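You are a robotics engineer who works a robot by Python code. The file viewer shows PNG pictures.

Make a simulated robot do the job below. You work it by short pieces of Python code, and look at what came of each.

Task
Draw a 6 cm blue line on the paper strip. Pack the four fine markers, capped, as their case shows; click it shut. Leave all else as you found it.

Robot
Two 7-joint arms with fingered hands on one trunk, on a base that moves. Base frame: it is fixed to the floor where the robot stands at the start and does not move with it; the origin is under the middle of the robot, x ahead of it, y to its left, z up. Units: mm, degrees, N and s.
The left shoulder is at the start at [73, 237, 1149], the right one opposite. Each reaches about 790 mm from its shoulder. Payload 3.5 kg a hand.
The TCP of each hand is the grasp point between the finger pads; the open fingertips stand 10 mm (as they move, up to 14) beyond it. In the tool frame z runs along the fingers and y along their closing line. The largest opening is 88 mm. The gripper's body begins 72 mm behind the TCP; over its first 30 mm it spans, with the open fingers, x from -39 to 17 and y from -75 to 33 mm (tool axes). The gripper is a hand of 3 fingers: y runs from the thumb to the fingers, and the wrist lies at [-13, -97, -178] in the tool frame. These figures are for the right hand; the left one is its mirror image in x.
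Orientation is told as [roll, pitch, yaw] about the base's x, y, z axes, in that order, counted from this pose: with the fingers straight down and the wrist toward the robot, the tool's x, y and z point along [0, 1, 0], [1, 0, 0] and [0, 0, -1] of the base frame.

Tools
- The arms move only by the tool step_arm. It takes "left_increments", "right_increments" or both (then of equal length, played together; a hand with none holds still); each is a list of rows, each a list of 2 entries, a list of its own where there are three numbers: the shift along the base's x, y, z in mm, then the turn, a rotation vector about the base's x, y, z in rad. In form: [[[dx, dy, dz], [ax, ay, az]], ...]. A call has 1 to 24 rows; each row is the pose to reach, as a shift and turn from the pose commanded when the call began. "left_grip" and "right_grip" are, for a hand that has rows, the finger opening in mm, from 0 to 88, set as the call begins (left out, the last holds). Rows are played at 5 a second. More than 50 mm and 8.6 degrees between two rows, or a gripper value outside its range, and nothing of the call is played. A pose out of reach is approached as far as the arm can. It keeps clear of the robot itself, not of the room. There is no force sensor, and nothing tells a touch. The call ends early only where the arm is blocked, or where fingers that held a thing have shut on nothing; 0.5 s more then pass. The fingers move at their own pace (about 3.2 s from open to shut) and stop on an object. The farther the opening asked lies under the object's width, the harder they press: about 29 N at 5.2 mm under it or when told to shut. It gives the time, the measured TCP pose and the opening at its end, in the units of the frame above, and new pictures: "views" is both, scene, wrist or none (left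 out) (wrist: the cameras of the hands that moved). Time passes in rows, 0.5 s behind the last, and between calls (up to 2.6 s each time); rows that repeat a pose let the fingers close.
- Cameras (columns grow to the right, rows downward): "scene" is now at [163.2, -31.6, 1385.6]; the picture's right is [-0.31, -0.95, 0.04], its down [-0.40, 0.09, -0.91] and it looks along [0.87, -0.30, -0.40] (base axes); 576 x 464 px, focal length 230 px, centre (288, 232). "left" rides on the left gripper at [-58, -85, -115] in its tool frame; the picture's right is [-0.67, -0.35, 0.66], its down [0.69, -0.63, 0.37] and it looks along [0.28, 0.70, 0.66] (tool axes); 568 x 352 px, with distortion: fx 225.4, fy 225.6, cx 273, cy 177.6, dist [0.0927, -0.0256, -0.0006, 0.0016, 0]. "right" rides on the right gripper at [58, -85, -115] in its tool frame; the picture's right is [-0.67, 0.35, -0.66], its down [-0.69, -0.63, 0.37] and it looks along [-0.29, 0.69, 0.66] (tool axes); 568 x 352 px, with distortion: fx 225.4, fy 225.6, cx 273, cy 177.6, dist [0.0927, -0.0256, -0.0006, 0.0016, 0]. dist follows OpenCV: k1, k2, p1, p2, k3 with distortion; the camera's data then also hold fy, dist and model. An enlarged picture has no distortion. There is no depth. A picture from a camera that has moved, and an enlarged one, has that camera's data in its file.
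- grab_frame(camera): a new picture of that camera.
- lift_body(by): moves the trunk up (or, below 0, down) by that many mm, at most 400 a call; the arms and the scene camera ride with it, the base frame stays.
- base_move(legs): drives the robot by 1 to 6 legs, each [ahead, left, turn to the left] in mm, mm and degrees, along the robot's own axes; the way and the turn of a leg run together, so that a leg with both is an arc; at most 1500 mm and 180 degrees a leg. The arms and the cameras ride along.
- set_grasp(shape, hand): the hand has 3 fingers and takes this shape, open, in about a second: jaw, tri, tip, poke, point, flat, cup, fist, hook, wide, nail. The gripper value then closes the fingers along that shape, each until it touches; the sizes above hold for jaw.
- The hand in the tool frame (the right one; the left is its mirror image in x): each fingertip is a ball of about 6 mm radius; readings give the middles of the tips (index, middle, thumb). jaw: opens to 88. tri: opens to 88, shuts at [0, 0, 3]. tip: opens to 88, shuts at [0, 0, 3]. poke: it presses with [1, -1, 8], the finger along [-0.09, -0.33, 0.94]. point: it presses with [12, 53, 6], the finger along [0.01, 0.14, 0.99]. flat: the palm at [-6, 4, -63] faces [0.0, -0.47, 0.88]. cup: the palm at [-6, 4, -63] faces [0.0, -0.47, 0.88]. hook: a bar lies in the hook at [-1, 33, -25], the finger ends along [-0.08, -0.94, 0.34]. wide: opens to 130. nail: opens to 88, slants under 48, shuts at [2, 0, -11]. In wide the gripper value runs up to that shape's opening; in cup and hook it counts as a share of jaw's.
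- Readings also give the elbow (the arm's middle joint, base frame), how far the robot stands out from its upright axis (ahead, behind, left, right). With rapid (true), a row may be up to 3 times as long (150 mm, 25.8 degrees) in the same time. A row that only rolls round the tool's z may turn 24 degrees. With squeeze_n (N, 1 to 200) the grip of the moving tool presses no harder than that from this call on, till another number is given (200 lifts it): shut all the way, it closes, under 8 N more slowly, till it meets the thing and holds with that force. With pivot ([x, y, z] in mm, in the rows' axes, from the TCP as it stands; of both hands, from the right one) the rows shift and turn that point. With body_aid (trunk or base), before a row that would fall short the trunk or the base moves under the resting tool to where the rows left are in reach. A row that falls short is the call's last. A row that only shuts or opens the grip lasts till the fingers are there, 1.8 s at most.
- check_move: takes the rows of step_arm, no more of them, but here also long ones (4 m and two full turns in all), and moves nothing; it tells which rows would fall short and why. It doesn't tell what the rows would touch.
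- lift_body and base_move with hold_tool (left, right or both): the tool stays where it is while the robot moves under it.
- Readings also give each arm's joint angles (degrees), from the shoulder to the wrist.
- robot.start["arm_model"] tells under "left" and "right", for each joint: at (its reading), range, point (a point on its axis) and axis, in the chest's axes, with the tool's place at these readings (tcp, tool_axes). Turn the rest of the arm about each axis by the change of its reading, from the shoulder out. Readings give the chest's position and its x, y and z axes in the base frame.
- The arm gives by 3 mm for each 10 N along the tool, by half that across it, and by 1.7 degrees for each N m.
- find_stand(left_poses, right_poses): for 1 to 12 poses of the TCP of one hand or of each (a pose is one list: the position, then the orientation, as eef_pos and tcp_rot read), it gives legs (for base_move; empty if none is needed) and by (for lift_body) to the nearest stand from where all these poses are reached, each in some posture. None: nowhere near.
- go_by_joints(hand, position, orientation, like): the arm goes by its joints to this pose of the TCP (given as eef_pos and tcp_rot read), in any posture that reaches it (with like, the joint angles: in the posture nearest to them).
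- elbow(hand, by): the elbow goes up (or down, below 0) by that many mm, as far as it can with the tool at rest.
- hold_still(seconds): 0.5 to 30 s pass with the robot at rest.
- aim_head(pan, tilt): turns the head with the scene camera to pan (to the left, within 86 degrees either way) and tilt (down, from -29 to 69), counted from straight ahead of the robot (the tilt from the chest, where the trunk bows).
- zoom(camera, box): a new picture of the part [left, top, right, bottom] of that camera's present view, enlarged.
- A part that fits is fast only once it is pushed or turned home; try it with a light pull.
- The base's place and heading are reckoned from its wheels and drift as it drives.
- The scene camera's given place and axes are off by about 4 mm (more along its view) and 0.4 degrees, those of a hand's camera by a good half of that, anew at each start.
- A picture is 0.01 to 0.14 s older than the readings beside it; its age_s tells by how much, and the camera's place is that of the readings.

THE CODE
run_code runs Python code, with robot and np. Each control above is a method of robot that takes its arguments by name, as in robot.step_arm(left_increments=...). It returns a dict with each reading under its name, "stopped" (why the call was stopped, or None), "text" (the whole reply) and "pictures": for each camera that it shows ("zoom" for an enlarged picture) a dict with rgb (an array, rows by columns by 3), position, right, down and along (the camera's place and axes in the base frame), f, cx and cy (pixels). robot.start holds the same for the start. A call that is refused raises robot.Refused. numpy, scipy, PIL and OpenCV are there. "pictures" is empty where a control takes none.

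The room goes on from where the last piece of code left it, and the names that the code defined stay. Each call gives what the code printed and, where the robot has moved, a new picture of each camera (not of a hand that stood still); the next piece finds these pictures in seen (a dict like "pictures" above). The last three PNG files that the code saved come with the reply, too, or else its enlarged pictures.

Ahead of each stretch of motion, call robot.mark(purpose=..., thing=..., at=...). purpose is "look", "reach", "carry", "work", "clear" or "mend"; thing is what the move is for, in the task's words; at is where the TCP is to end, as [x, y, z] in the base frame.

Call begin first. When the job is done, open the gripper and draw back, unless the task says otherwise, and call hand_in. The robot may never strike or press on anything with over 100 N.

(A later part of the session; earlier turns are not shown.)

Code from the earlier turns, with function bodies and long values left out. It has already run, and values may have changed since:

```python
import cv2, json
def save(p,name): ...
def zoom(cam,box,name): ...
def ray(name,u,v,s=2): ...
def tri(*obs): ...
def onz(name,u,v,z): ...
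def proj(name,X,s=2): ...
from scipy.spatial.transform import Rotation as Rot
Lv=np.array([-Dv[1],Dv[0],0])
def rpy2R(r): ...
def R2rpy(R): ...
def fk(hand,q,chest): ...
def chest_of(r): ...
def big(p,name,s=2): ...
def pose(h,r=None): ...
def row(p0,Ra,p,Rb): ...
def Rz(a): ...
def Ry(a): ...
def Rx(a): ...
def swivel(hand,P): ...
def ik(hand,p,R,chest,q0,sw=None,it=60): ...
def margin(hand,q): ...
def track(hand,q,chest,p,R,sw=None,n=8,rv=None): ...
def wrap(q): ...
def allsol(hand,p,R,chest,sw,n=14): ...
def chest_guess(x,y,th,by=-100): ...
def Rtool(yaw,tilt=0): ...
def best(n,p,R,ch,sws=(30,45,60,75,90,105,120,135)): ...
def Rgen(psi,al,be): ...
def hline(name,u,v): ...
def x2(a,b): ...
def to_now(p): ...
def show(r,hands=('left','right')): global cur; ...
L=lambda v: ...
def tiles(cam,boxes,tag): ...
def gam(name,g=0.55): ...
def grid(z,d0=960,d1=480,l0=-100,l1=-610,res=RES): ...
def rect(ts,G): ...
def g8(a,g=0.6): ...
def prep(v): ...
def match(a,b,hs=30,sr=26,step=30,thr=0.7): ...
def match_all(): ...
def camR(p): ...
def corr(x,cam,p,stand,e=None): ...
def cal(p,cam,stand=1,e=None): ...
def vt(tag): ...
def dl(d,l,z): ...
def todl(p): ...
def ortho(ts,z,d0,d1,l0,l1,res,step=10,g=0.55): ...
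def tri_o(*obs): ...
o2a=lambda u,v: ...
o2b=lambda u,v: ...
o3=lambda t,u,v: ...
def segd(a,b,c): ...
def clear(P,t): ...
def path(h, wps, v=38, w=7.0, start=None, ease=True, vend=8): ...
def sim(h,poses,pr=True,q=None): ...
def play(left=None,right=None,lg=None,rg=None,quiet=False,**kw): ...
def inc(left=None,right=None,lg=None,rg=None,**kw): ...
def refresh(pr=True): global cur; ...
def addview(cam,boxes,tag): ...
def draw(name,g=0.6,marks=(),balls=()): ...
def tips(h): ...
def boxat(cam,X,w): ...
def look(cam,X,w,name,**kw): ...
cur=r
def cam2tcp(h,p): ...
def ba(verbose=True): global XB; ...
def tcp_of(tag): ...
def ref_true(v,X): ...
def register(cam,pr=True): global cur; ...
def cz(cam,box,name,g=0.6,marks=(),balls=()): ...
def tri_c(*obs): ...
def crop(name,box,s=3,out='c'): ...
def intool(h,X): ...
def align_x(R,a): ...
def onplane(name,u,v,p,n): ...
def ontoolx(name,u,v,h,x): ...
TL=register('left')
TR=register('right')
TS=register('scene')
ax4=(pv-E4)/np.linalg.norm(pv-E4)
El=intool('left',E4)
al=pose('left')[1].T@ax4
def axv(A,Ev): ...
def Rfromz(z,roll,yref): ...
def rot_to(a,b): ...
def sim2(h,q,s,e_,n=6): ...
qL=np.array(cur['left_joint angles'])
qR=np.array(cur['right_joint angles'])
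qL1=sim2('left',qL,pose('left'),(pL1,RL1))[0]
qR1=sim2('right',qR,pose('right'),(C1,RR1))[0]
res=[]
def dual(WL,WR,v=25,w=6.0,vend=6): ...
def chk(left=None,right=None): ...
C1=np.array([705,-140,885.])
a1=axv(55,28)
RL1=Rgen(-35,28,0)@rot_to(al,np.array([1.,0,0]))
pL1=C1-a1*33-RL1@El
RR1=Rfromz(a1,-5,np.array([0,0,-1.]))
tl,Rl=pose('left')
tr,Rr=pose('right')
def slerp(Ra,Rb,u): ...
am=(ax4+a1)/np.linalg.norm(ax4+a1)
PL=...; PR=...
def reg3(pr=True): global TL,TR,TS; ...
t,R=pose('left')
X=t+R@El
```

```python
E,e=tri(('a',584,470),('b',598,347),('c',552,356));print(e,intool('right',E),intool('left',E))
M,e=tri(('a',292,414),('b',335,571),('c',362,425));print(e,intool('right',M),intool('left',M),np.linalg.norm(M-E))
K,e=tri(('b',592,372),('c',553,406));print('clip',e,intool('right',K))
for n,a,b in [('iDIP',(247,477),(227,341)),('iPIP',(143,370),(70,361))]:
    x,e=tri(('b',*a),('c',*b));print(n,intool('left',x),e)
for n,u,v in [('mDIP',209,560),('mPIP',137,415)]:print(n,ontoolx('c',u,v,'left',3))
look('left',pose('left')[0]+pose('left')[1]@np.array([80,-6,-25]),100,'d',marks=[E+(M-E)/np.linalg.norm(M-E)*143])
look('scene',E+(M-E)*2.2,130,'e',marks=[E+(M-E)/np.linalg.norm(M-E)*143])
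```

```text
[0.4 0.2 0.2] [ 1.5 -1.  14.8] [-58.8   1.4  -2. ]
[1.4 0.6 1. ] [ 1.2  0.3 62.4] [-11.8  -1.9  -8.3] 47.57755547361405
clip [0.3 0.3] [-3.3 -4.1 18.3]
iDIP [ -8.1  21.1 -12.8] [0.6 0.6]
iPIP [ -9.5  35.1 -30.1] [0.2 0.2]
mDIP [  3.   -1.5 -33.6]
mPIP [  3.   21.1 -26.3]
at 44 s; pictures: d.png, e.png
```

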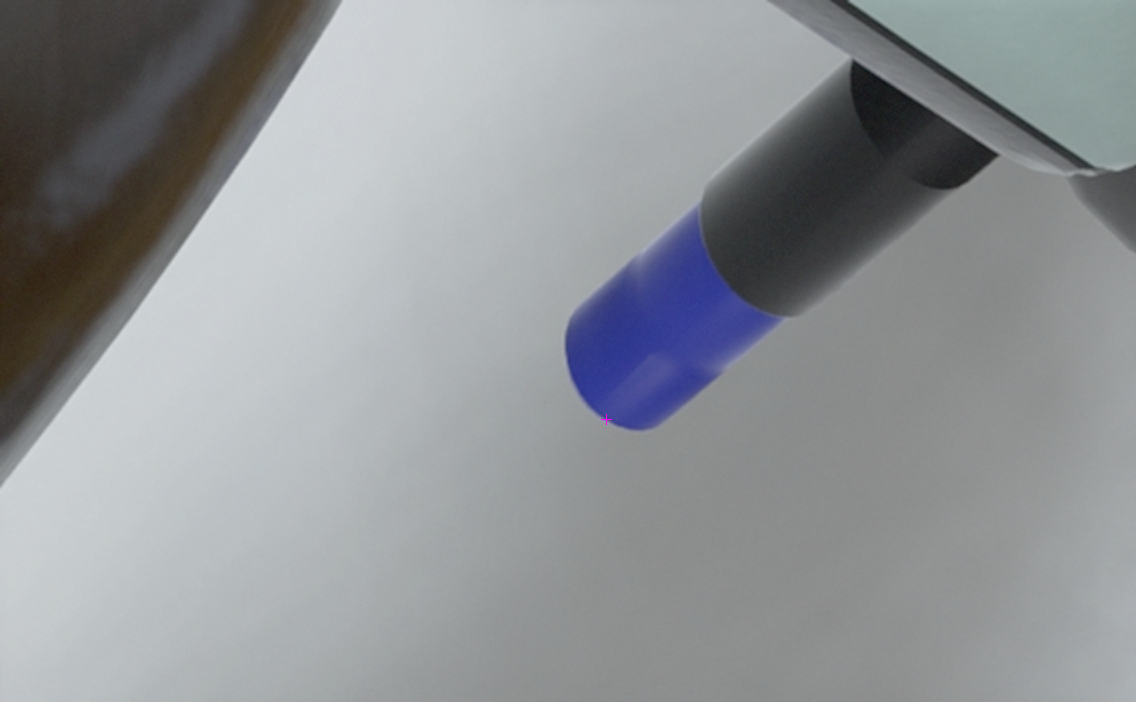

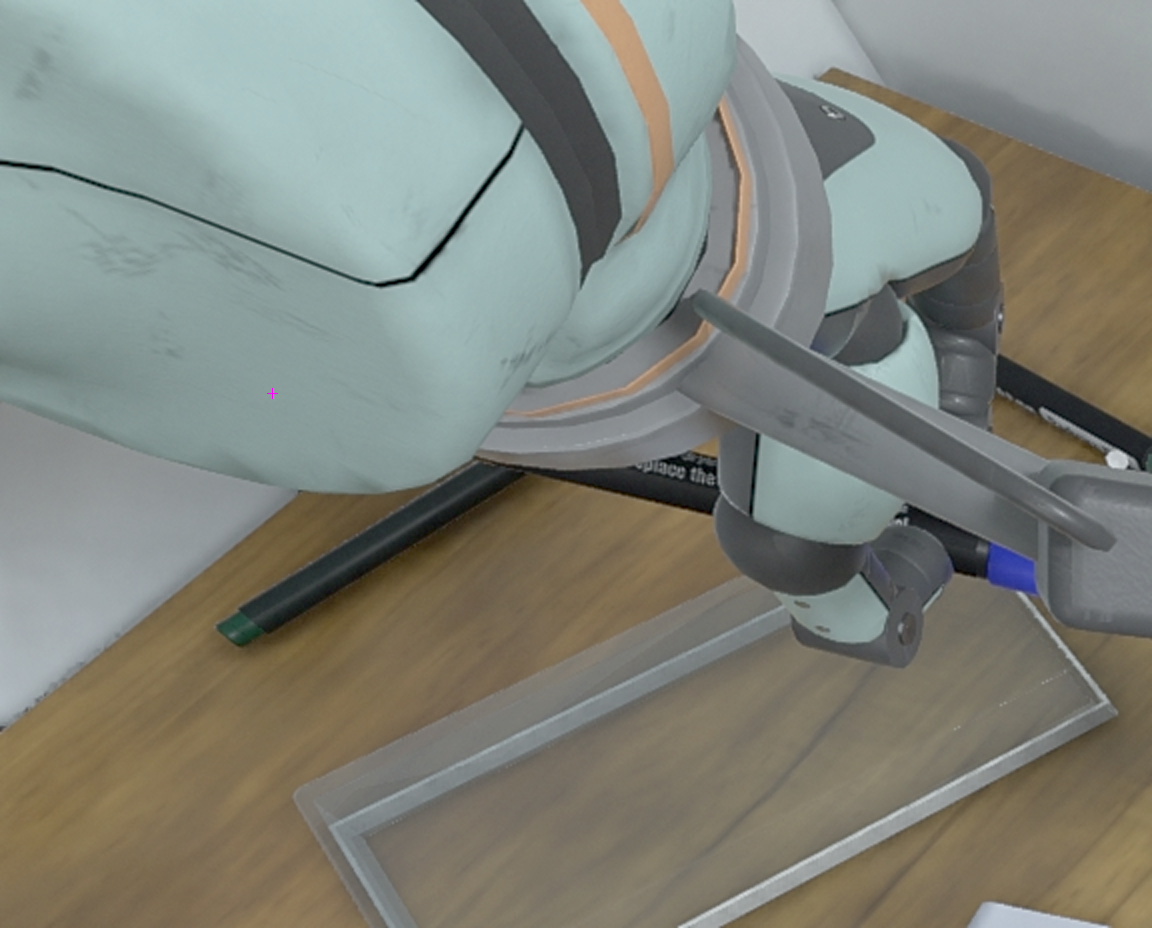

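```python
ax=(M-E)/np.linalg.norm(M-E);t,R=pose('right');R2=rot_to(R[:,2],ax)@R
pR=E+ax*32-R2@np.array([-2,-1.5,3])
r=play(right=path('right',[(pR-ax*25,R2),(pR,R2)],v=14,vend=3),rg=24);reg3()
print(intool('right',E),intool('right',M))
X=E+ax*28
look('scene',X,110,'a',marks=[E,M]);look('left',X,200,'b',marks=[E,M]);look('right',X,170,'c',marks=[E,M])
```

```text
t 45.2 stopped: None
  right [719.3, -128.1, 894.2] [170.2, 62.7, 44.2] w 24.0 q [54.8, 16.8, -33.0, 95.1, 94.4, -51.8, 148.8] elb [327.1, -371.1, 808.3] l -470 sw 35 tips [[5.5, 18.1, 2.6], [-8.4, 17.7, 2.5], [0.2, -19.0, 1.1]]
  chest [241.9, -8.1, 1035.6] [0.8224, -0.4893, -0.2902] base [191.7, 20.7, -30.8] [588.0, 264.0, 465.0, 334.0]
["right joints allow a turn about the tool's z of: [60.0, -180.0]"]
left reg n 518 e [-0.27  1.3   0.57 -0.08 -0.05  0.1 ] res 0.05
  tcp [ 734.4 -103.1  898.7] dl [ 633.1 -386.3  898.7] [ 19.3   1.6 -38.5]
right reg n 511 e [-2.94 -0.3  -2.08 -0.05  0.04 -0.03] res 0.05
  tcp [ 716.9 -127.4  893.1] dl [ 607.4 -401.7  893.1] [170.   62.9  44.2]
scene reg n 1127 e [-0.55  0.55  0.12 -0.02 -0.02 -0.02] res 0.04
[ -1.9  -1.6 -28.8] [-1.7 -1.5 18.8]
at 45 s; pictures: scene, right, a.png, b.png, c.png
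```

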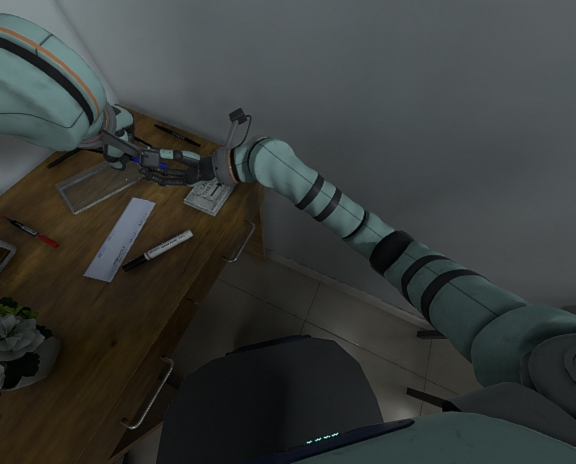

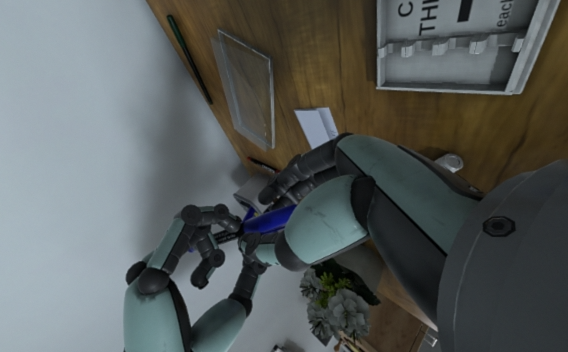

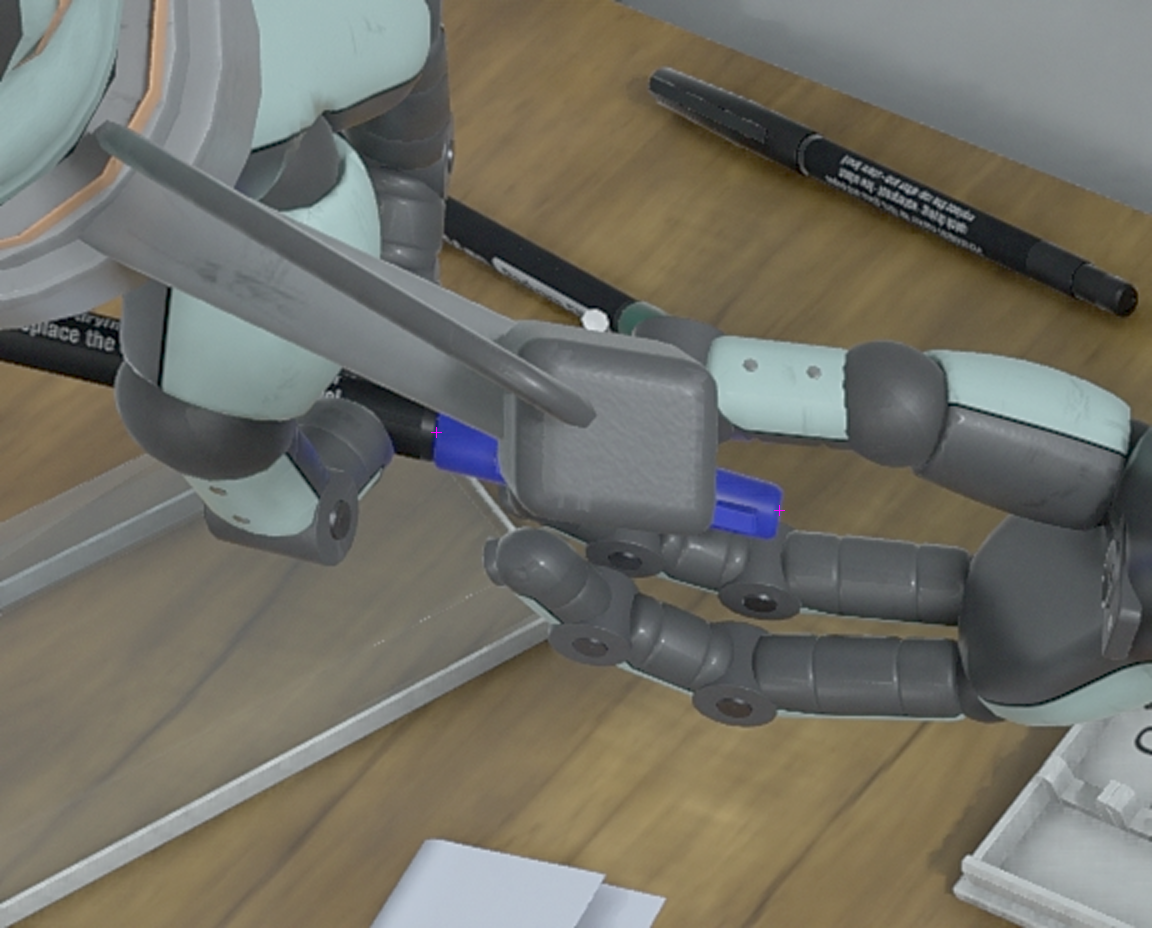

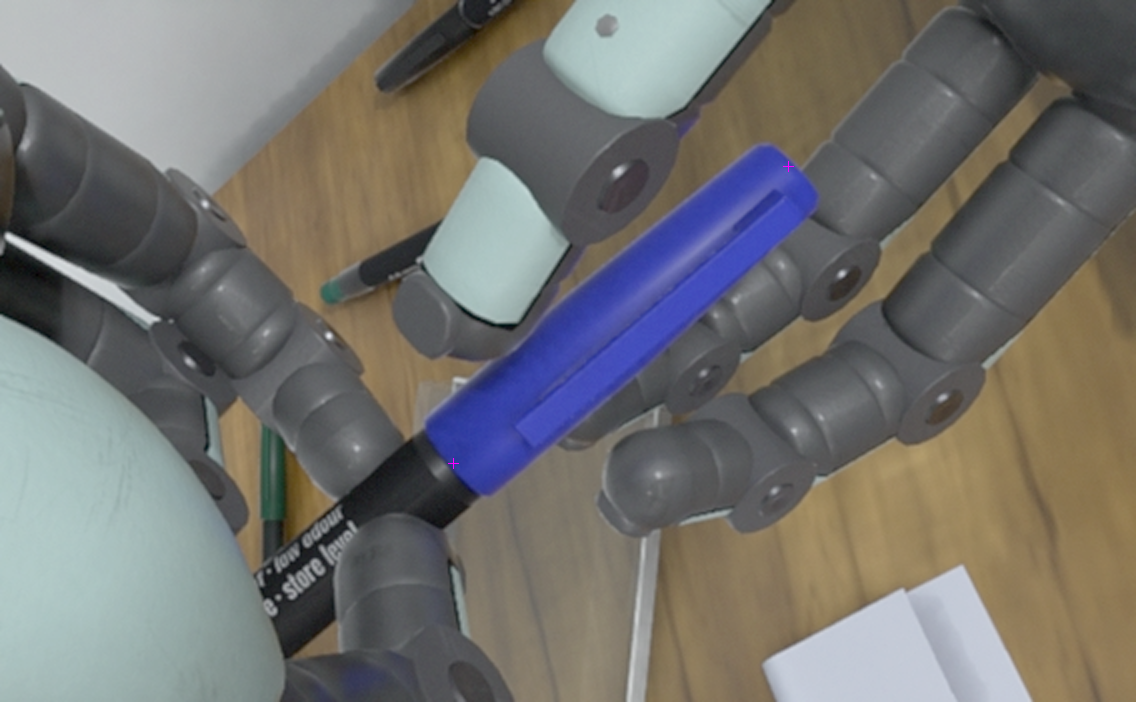

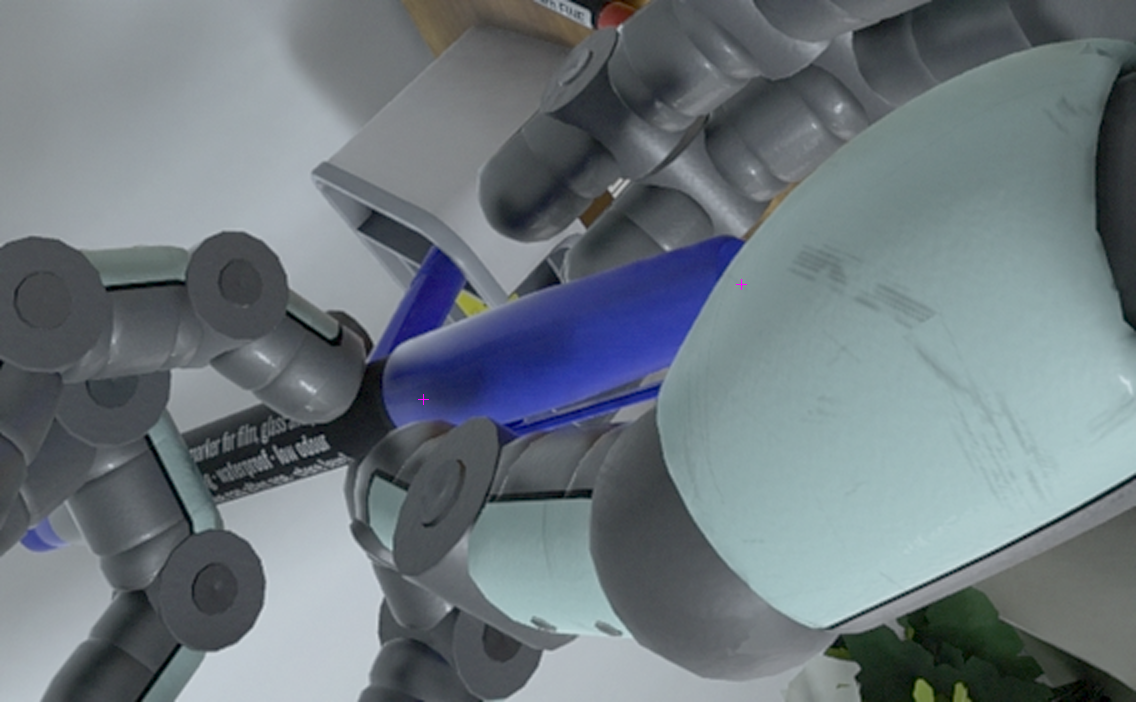

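```python
r=inc(right=[[0,0,0]],rg=0,squeeze_n=12);show(r,['left']);reg3()
look('scene',X,110,'a',marks=[E,M]);look('left',X,200,'b',marks=[E,M]);look('right',X,170,'c',marks=[E,M])
```

```text
t 46.9 stopped: None
  right [719.3, -128.2, 894.3] [170.1, 62.8, 44.1] w 3.9 q [54.8, 16.8, -33.0, 95.1, 94.4, -51.8, 148.9] elb [327.1, -371.1, 808.3] l -470 sw 35 tips [[5.2, 3.9, 3.2], [-10.2, 7.5, 4.1], [0.6, -8.2, 2.0]]
  chest [241.8, -8.1, 1035.6] [0.8225, -0.4893, -0.2901] base [191.7, 20.7, -30.8] [588.0, 264.0, 465.0, 334.0]
["right joints allow a turn about the tool's z of: [60.0, -180.0]"]
t 46.9 stopped: None
  left [734.3, -105.3, 899.7] [19.2, 1.6, -38.5] w 5.9 q [126.8, 65.8, -103.1, 123.6, 92.2, -90.5, 102.2] elb [683.7, 183.1, 1174.8] l -103 sw 116 tips [[-3.1, 7.5, -11.1], [7.8, -1.8, -48.5], [-1.9, -10.5, -12.0]]
  chest [241.8, -8.1, 1035.6] [0.8225, -0.4893, -0.2901] base [191.7, 20.7, -30.8] [588.0, 264.0, 465.0, 334.0]
["right joints allow a turn about the tool's z of: [60.0, -180.0]"]
left reg n 529 e [-0.26  1.32  0.37 -0.08 -0.04  0.08] res 0.05
  tcp [ 734.2 -103.1  898.5] dl [ 632.9 -386.2  898.5] [ 19.3   1.6 -38.5]
right reg n 544 e [-2.64 -0.32 -1.87 -0.06  0.07 -0.04] res 0.05
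  tcp [ 717.2 -127.6  893.4] dl [ 607.6 -402.   893.4] [170.   62.9  44.1]
scene reg n 1128 e [-0.44  0.39 -0.01 -0.01 -0.02 -0.02] res 0.04
at 47 s; pictures: scene, right, a.png, b.png, c.png
```

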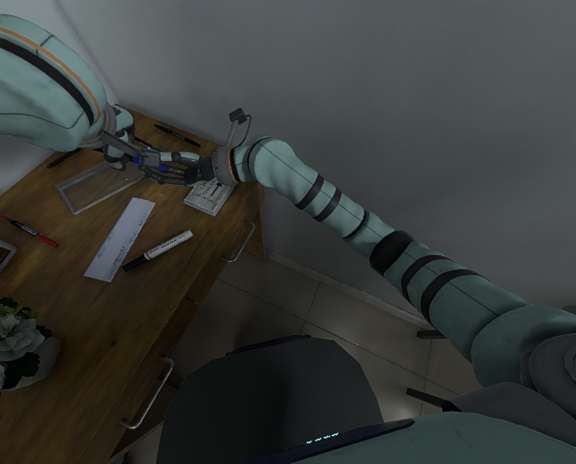

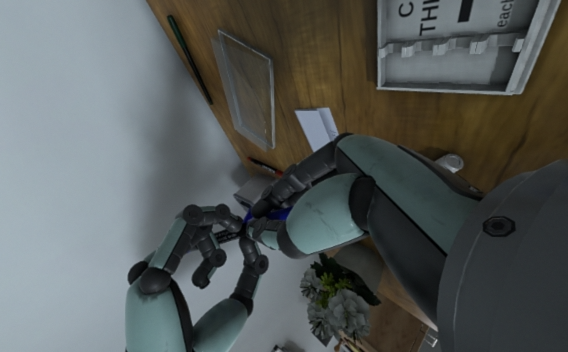

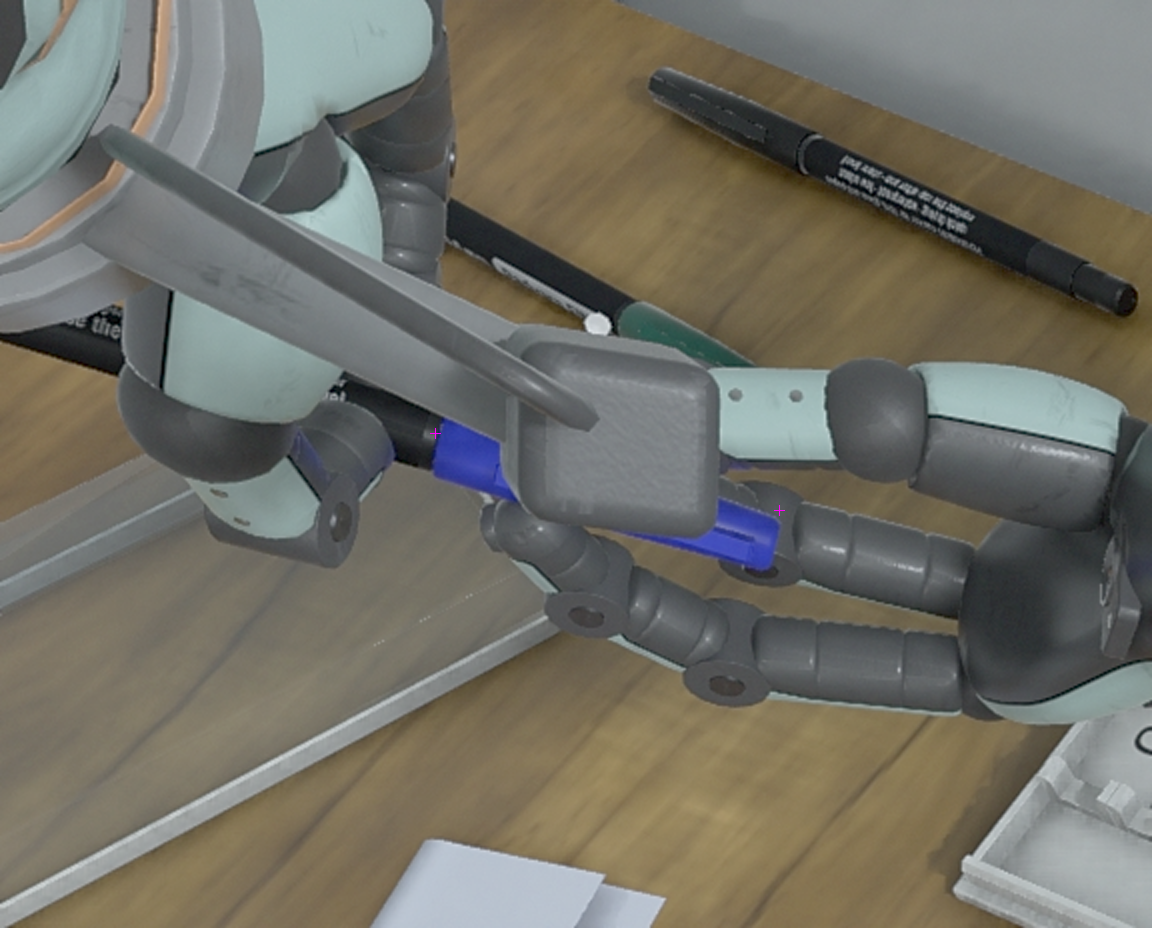

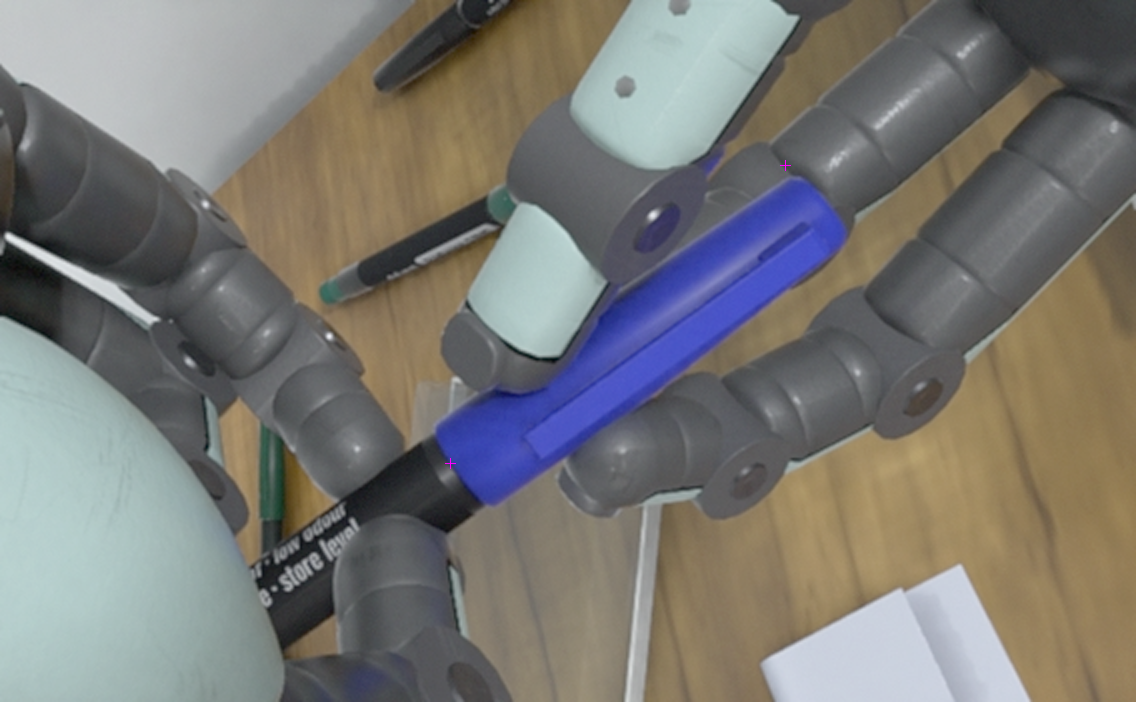

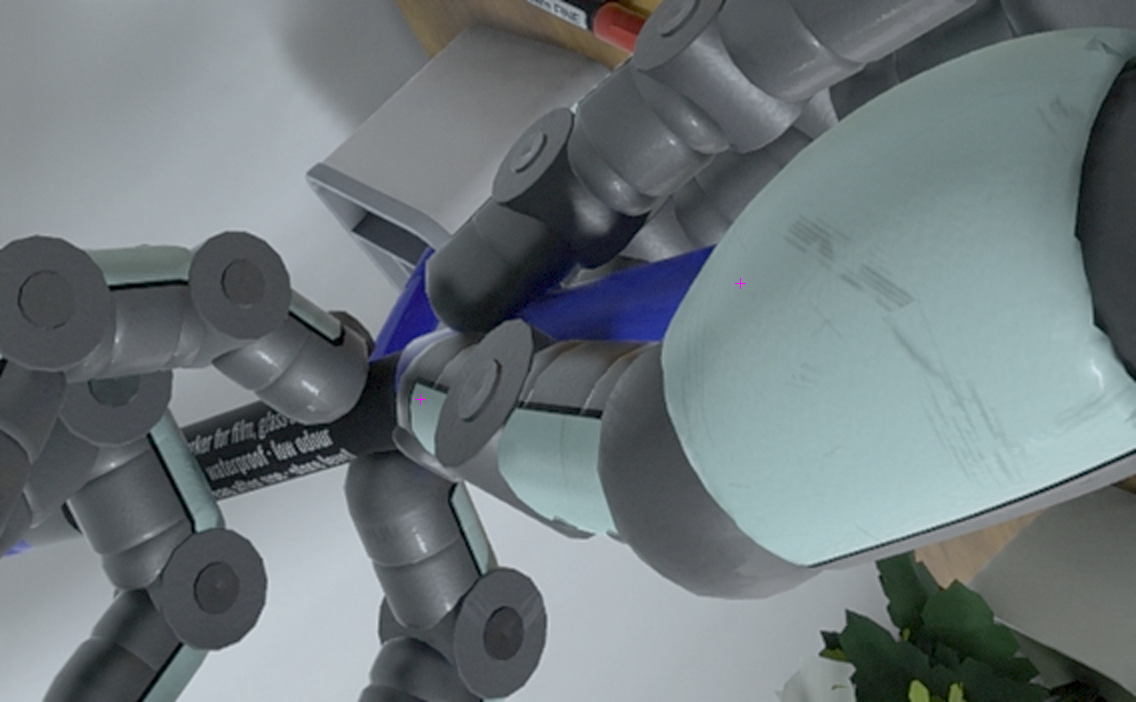

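```python
robot.mark(purpose='reach',thing='barrel of the blue marker',at=L(np.array([700,-160,920])+axv(55,52)*60))
r=inc(left=[[0,0,0]],lg=26);show(r,['right']);reg3(False)
look('scene',X,110,'a',marks=[E,M]);look('left',X+ax*30,330,'b',marks=[E,M]);look('right',X+ax*20,200,'c',marks=[E,M])
```

```text
t 48.4 stopped: None
  left [734.4, -105.3, 899.9] [19.2, 1.6, -38.5] w 26.1 q [126.8, 65.8, -103.1, 123.6, 92.2, -90.5, 102.2] elb [683.7, 183.1, 1174.8] l -103 sw 116 tips [[-0.7, 18.9, -11.1], [6.9, -3.5, -40.1], [-2.0, -20.0, -10.5]]
  chest [241.8, -8.1, 1035.6] [0.8225, -0.4893, -0.2901] base [191.7, 20.7, -30.8] [588.0, 264.0, 465.0, 334.0]
["left joints allow a turn about the tool's z of: [120.0, -80.0]"]
t 48.4 stopped: None
  right [719.2, -128.3, 894.1] [170.1, 62.8, 44.1] w 4.0 q [54.8, 16.9, -33.0, 95.1, 94.4, -51.8, 148.9] elb [327.1, -371.1, 808.3] l -470 sw 35 tips [[5.2, 3.9, 3.2], [-9.8, 8.3, 3.1], [0.6, -8.2, 2.0]]
  chest [241.8, -8.1, 1035.6] [0.8225, -0.4893, -0.2901] base [191.7, 20.7, -30.8] [588.0, 264.0, 465.0, 334.0]
["left joints allow a turn about the tool's z of: [120.0, -80.0]"]
at 48 s; pictures: scene, left, a.png, b.png, c.png
```

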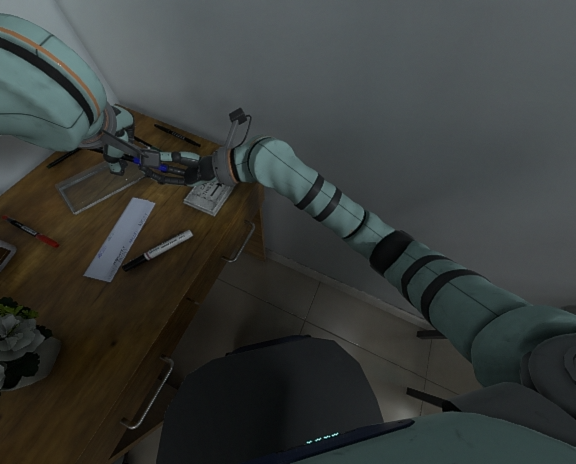

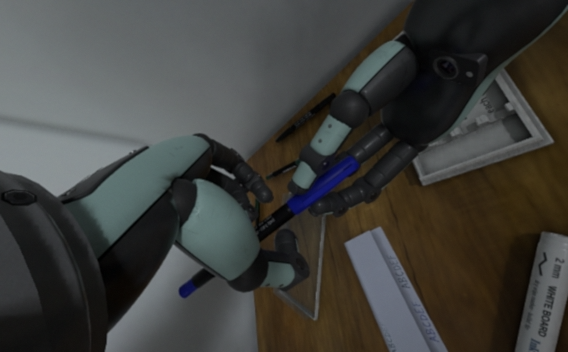

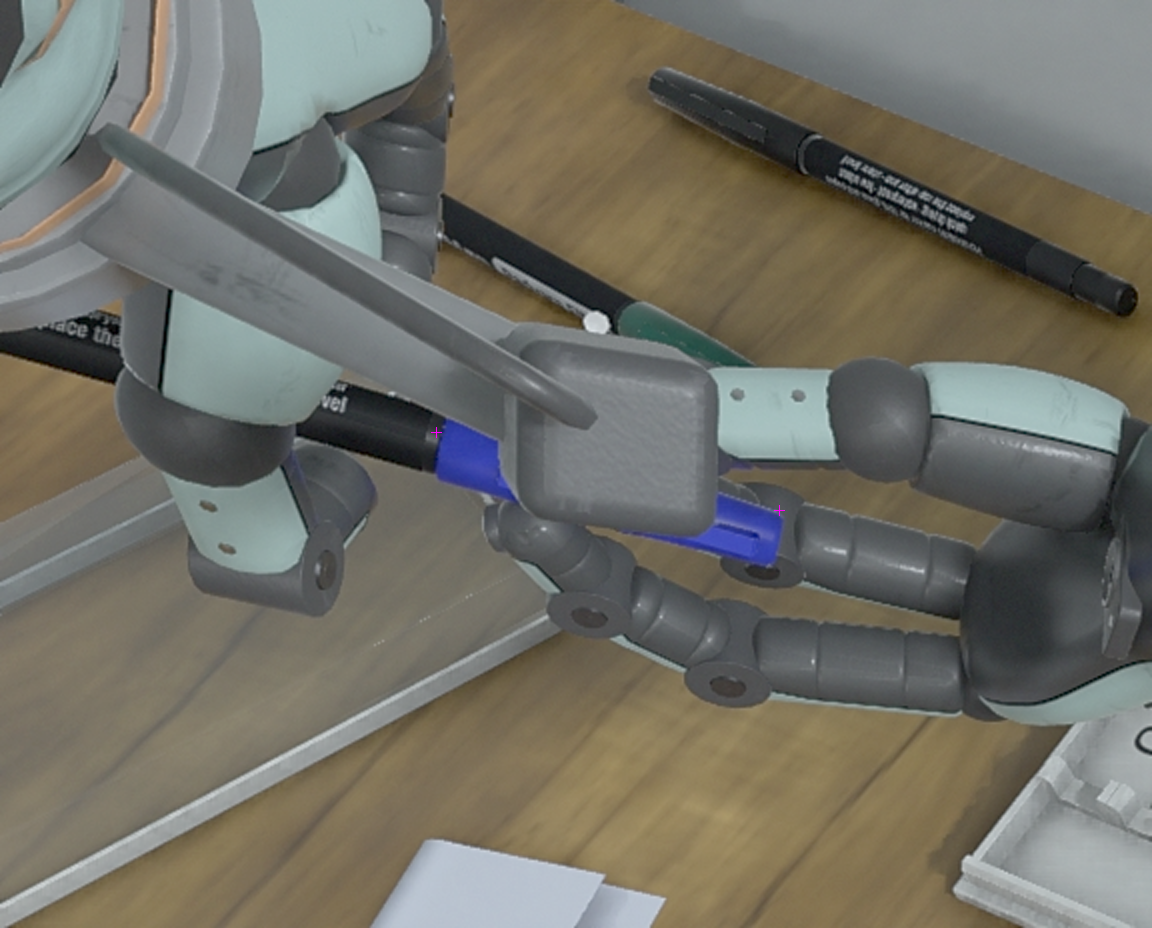

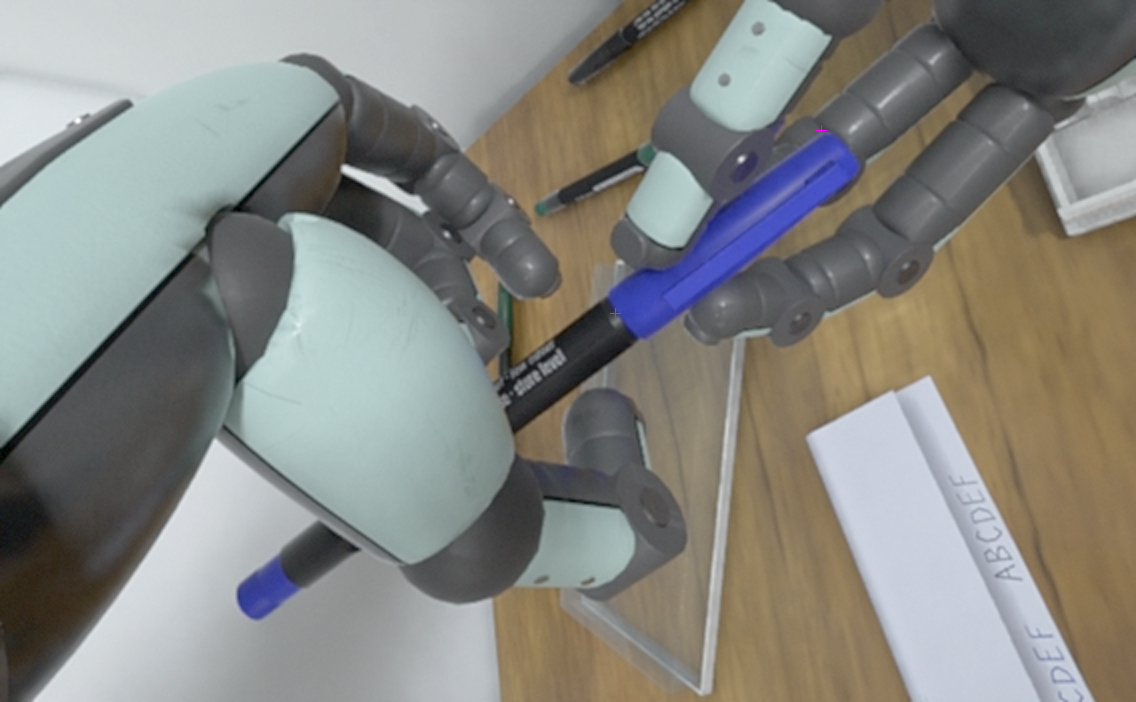

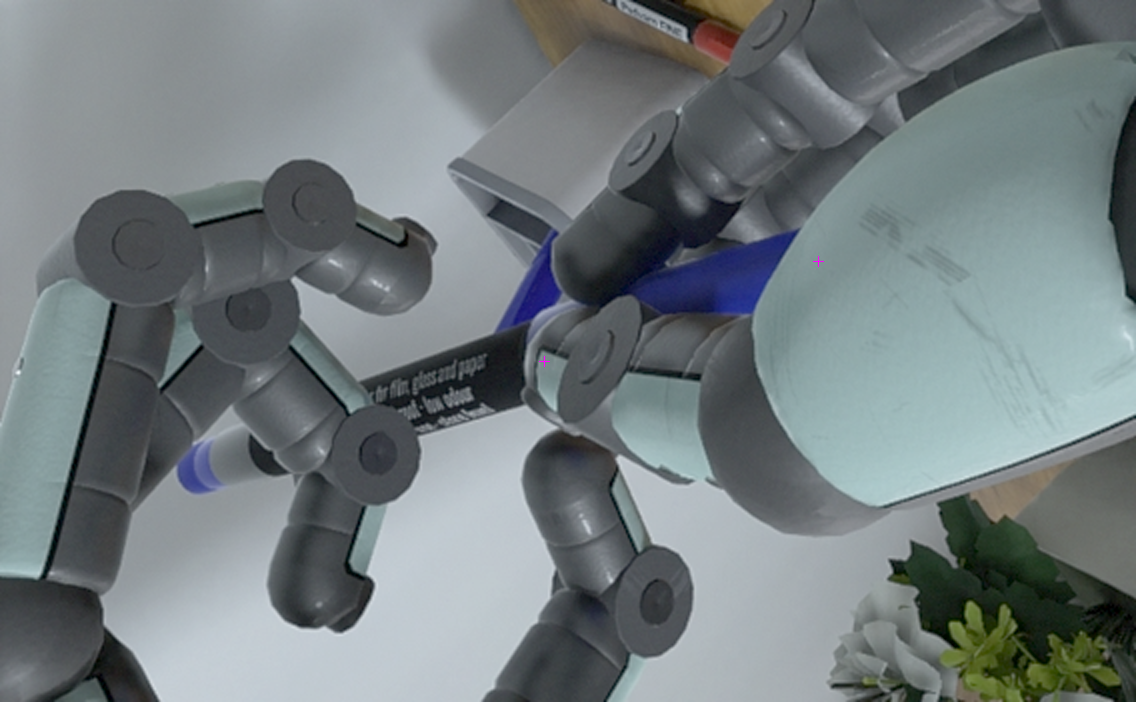

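```python
E,e=tri(('a',781,539),('b',847,150));print(e,intool('right',E))
Tt,e=tri(('b',254,598),('c',195,469));print(e,intool('right',Tt),np.linalg.norm(Tt-E))
Er,Tr=intool('right',E),intool('right',Tt);ar=(Tr-Er)/np.linalg.norm(Tr-Er);print(ar)
C2=np.array([705,-155,915.]);a2=axv(55,52)
RR2=Rfromz(a2,-5,np.array([0,0,-1.]))@rot_to(ar,np.array([0,0,1.]));pR2=C2-a2*32-RR2@Er
RL2=Rfromz(-a2,-90,np.array([0,0,1.]));T2=pR2+RR2@Tr
tl,Rl=pose('left');tr,Rr=pose('right')
WR=[(tr,Rr),((tr+pR2)/2,slerp(Rr,RR2,.5)),(pR2,RR2)]
pm,Rm=WR[1]
WL=[(tl-Rl[:,2]*32+Rl[:,0]*12,Rl),(pm+Rm@(Er+ar*125+np.array([0,-45,0])),slerp(Rl,RL2,.5)),(T2+a2*24-RL2@np.array([2.5,0,0]),RL2)]
PL,PR=dual(WL,WR,v=25)
for (p,R),(p2,R2) in zip(PL,PR):print(round(min(segd(p2+R2@Er,p2+R2@Tr,p+R@np.array(x)) for x in cur['left_fingertips']+[[0,-38,-16]])),end=' ')
print();sim('left',PL);sim('right',PR);chk(PL,PR)
```

```text
[0.4 0.4] [ -7.5  -0.6 -29.3]
[0.5 0.5] [  3.6  -3.5 112. ] 141.79107650983104
[ 0.1 -0.   1. ]
18 26 38 44 48 51 54 51 44 38 36 37 39 40 
sim 14 rows; end q [117.  96. -87. 117. 121. -46.  66.] sw 100.0 min margin/obst/sw/wall [ 21. 117. 100. 213.]
sim 14 rows; end q [ 47.   6. -19.  83. 125. -60. 111.] sw 16.0 min margin/obst/sw/wall [ 24. 254.  16.  49.]
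['every row is in reach']
at 48 s; pictures: scene
```

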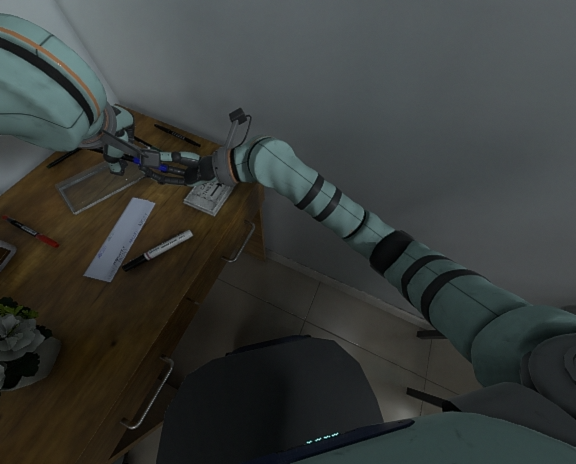

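```python
r=play(left=PL,right=PR,lg=70)
r=robot.set_grasp(shape='jaw',hand='left');show(r,['left']);reg3()
t,R=pose('right');E=t+R@Er;Tt=t+R@Tr
look('scene',(E+Tt)/2,170,'a',marks=[E,Tt]);look('left',(E+Tt)/2,220,'b',marks=[E,Tt]);look('right',(E+Tt)/2,200,'c',marks=[E,Tt])
```

```text
t 51.7 stopped: None
  left [752.5, -90.0, 1023.7] [-38.4, 0.1, -35.1] w 70.3 q [116.1, 96.7, -85.2, 116.4, 121.8, -46.1, 65.3] elb [637.9, 336.5, 1142.2] l 55 sw 99 tips [[0.2, 41.2, 2.0], [6.9, -3.3, -38.7], [-0.7, -40.8, 2.6]]
  right [711.9, -159.8, 914.6] [171.5, 39.0, 48.4] w 3.7 q [48.2, 9.3, -24.0, 84.2, 129.0, -54.3, 108.0] elb [315.0, -332.3, 779.6] l -430 sw 23 tips [[4.7, 2.1, 1.8], [-9.2, 9.8, 4.8], [-0.3, -6.9, 1.0]]
  chest [242.4, -9.5, 1035.2] [0.8224, -0.4895, -0.2899] base [191.7, 20.7, -30.8] [605.0, 264.0, 573.0, 309.0]
["left joints allow a turn about the tool's z of: [40.0, -90.0]", "right joints allow a turn about the tool's z of: [60.0, -40.0]"]
t 52.6 stopped: None
  left [752.4, -89.9, 1023.6] [-38.3, 0.1, -35.0] w 80.9 q [116.1, 96.7, -85.3, 116.4, 121.8, -46.1, 65.4] elb [637.9, 336.5, 1142.2] l 55 sw 99 tips [[-4.9, 48.6, 2.0], [9.6, 43.7, 4.1], [0.0, -49.7, 0.9]]
  chest [242.4, -9.4, 1035.2] [0.8224, -0.4895, -0.2898] base [191.7, 20.7, -30.8] [606.0, 264.0, 573.0, 309.0]
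left reg n 141 e [-0.93  1.6   0.54 -0.02 -0.01  0.11] res 0.05
  tcp [ 751.8  -86.8 1022.4] dl [ 655.5 -378.3 1022.4] [-38.3   0.1 -35.1]
right reg n 145 e [-1.27 -0.37 -1.43  0.06  0.   -0.01] res 0.04
  tcp [ 708.6 -157.3  912.1] dl [ 587.8 -425.8  912.1] [171.5  39.   48.3]
scene reg n 1295 e [-0.51  0.52 -0.14 -0.01 -0.03 -0.02] res 0.04
at 53 s; pictures: scene, right, left, a.png, b.png, c.png
```

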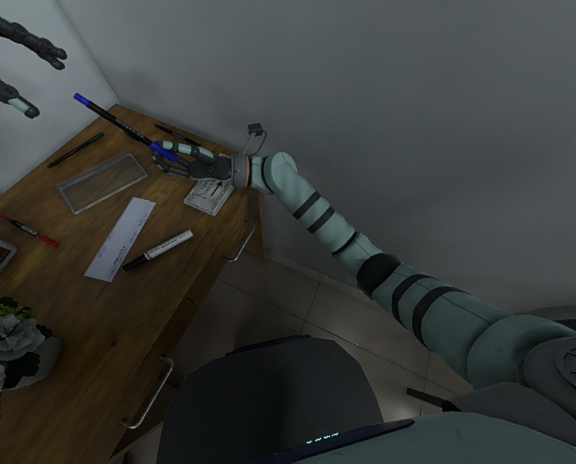

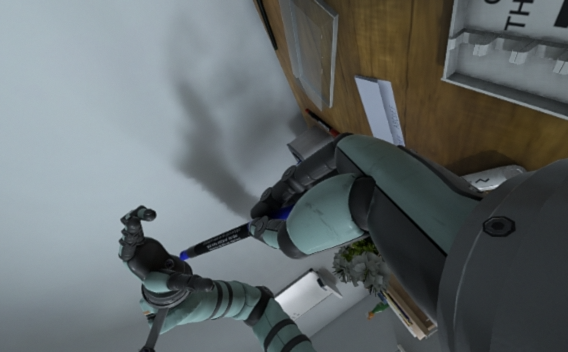

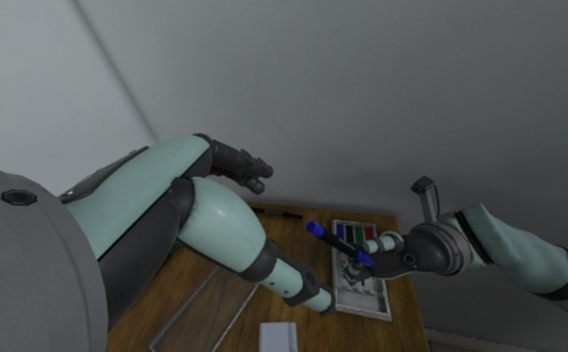

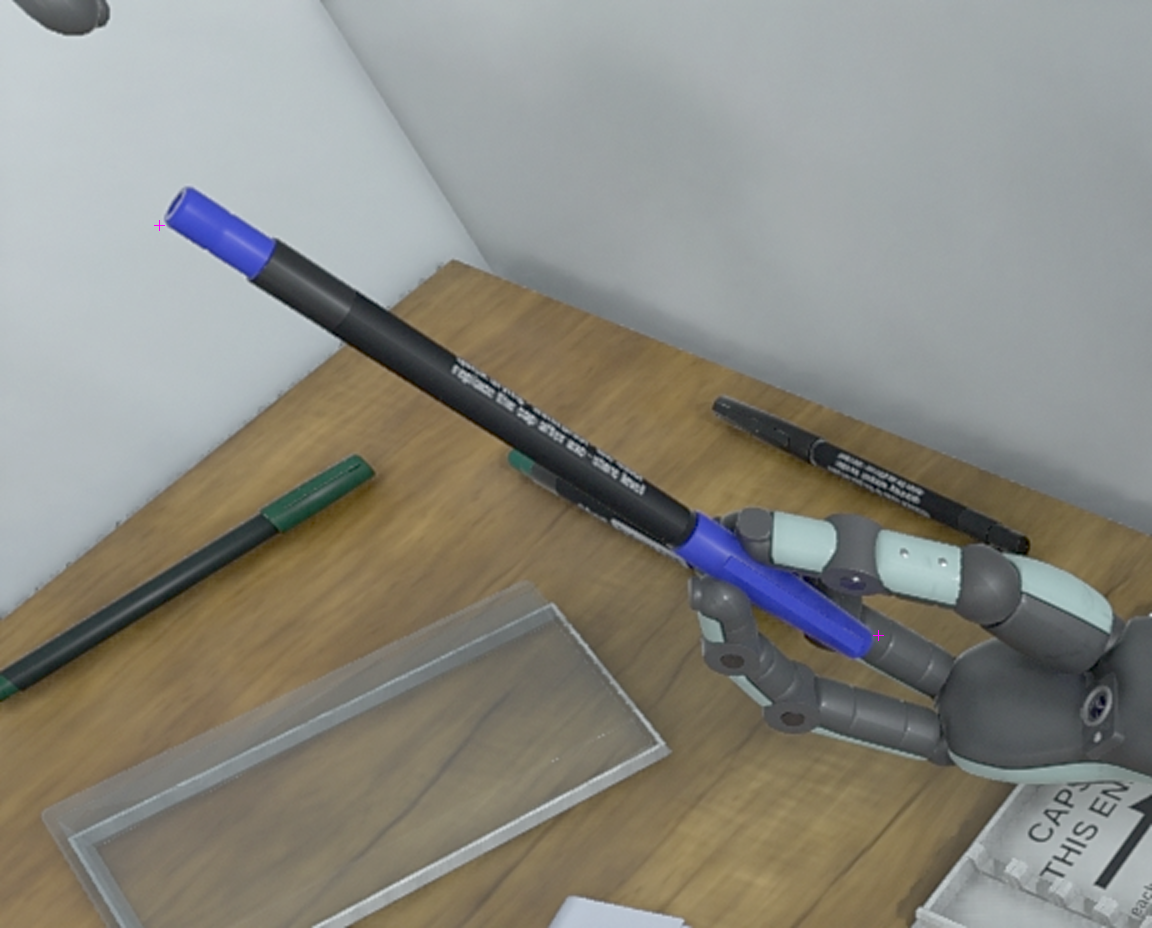

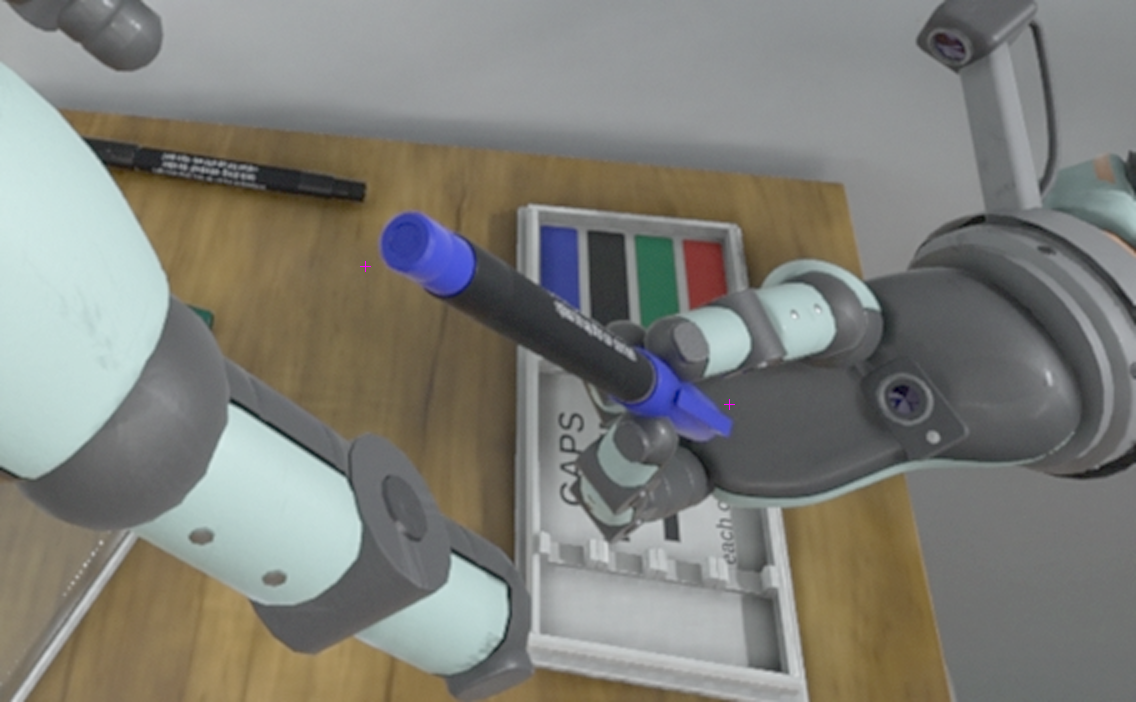

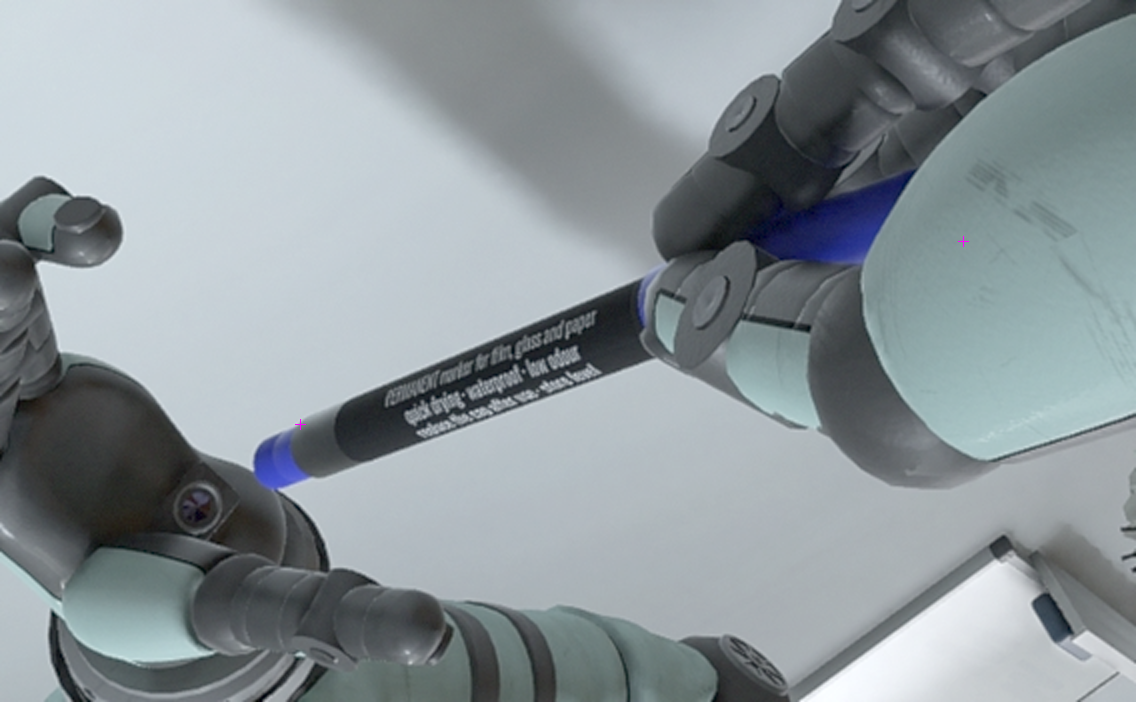

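```python
show(r,['right']);reg3(False)
Tt,e=tri(('a',178,205),('b',406,241),('c',272,462));print(e,intool('right',Tt),intool('left',Tt))
M,e=tri(('a',686,531),('b',648,383));print(e,intool('right',M))
E,e=tri(('a',866,643),('b',701,424));print(e,intool('right',E),intool('left',E),np.linalg.norm(Tt-E))
ax=(Tt-E)/np.linalg.norm(Tt-E);print(intool('right',E+ax*31))
look('scene',E+ax*30,96,'d',balls=[(t,5.5) for t in tips('right')]);look('left',E+ax*30,95,'e',balls=[(t,5.5) for t in tips('right')]);look('right',E+ax*30,95,'f',balls=[(t,5.5) for t in tips('right')])
```

```text
t 52.6 stopped: None
  right [712.0, -159.6, 914.6] [171.5, 39.0, 48.4] w 2.9 q [48.2, 9.3, -24.0, 84.2, 129.0, -54.3, 108.0] elb [315.0, -332.3, 779.6] l -430 sw 23 tips [[4.7, 2.1, 1.8], [-10.5, 7.5, 3.6], [-0.2, -7.2, 0.5]]
  chest [242.4, -9.4, 1035.2] [0.8224, -0.4895, -0.2898] base [191.7, 20.7, -30.8] [606.0, 264.0, 573.0, 309.0]
[0.2 0.4 0.5] [  3.7 -11.1 111.5] [-5.  -0.8 26.2]
[0.4 0.4] [-6.1 -2.2 18.5]
[1. 1.] [ -7.    6.3 -29.6] [  9.9   1.1 167.9] 142.5614852171052
[-4.7  2.5  1.1]
at 53 s; pictures: d.png, e.png, f.png
```

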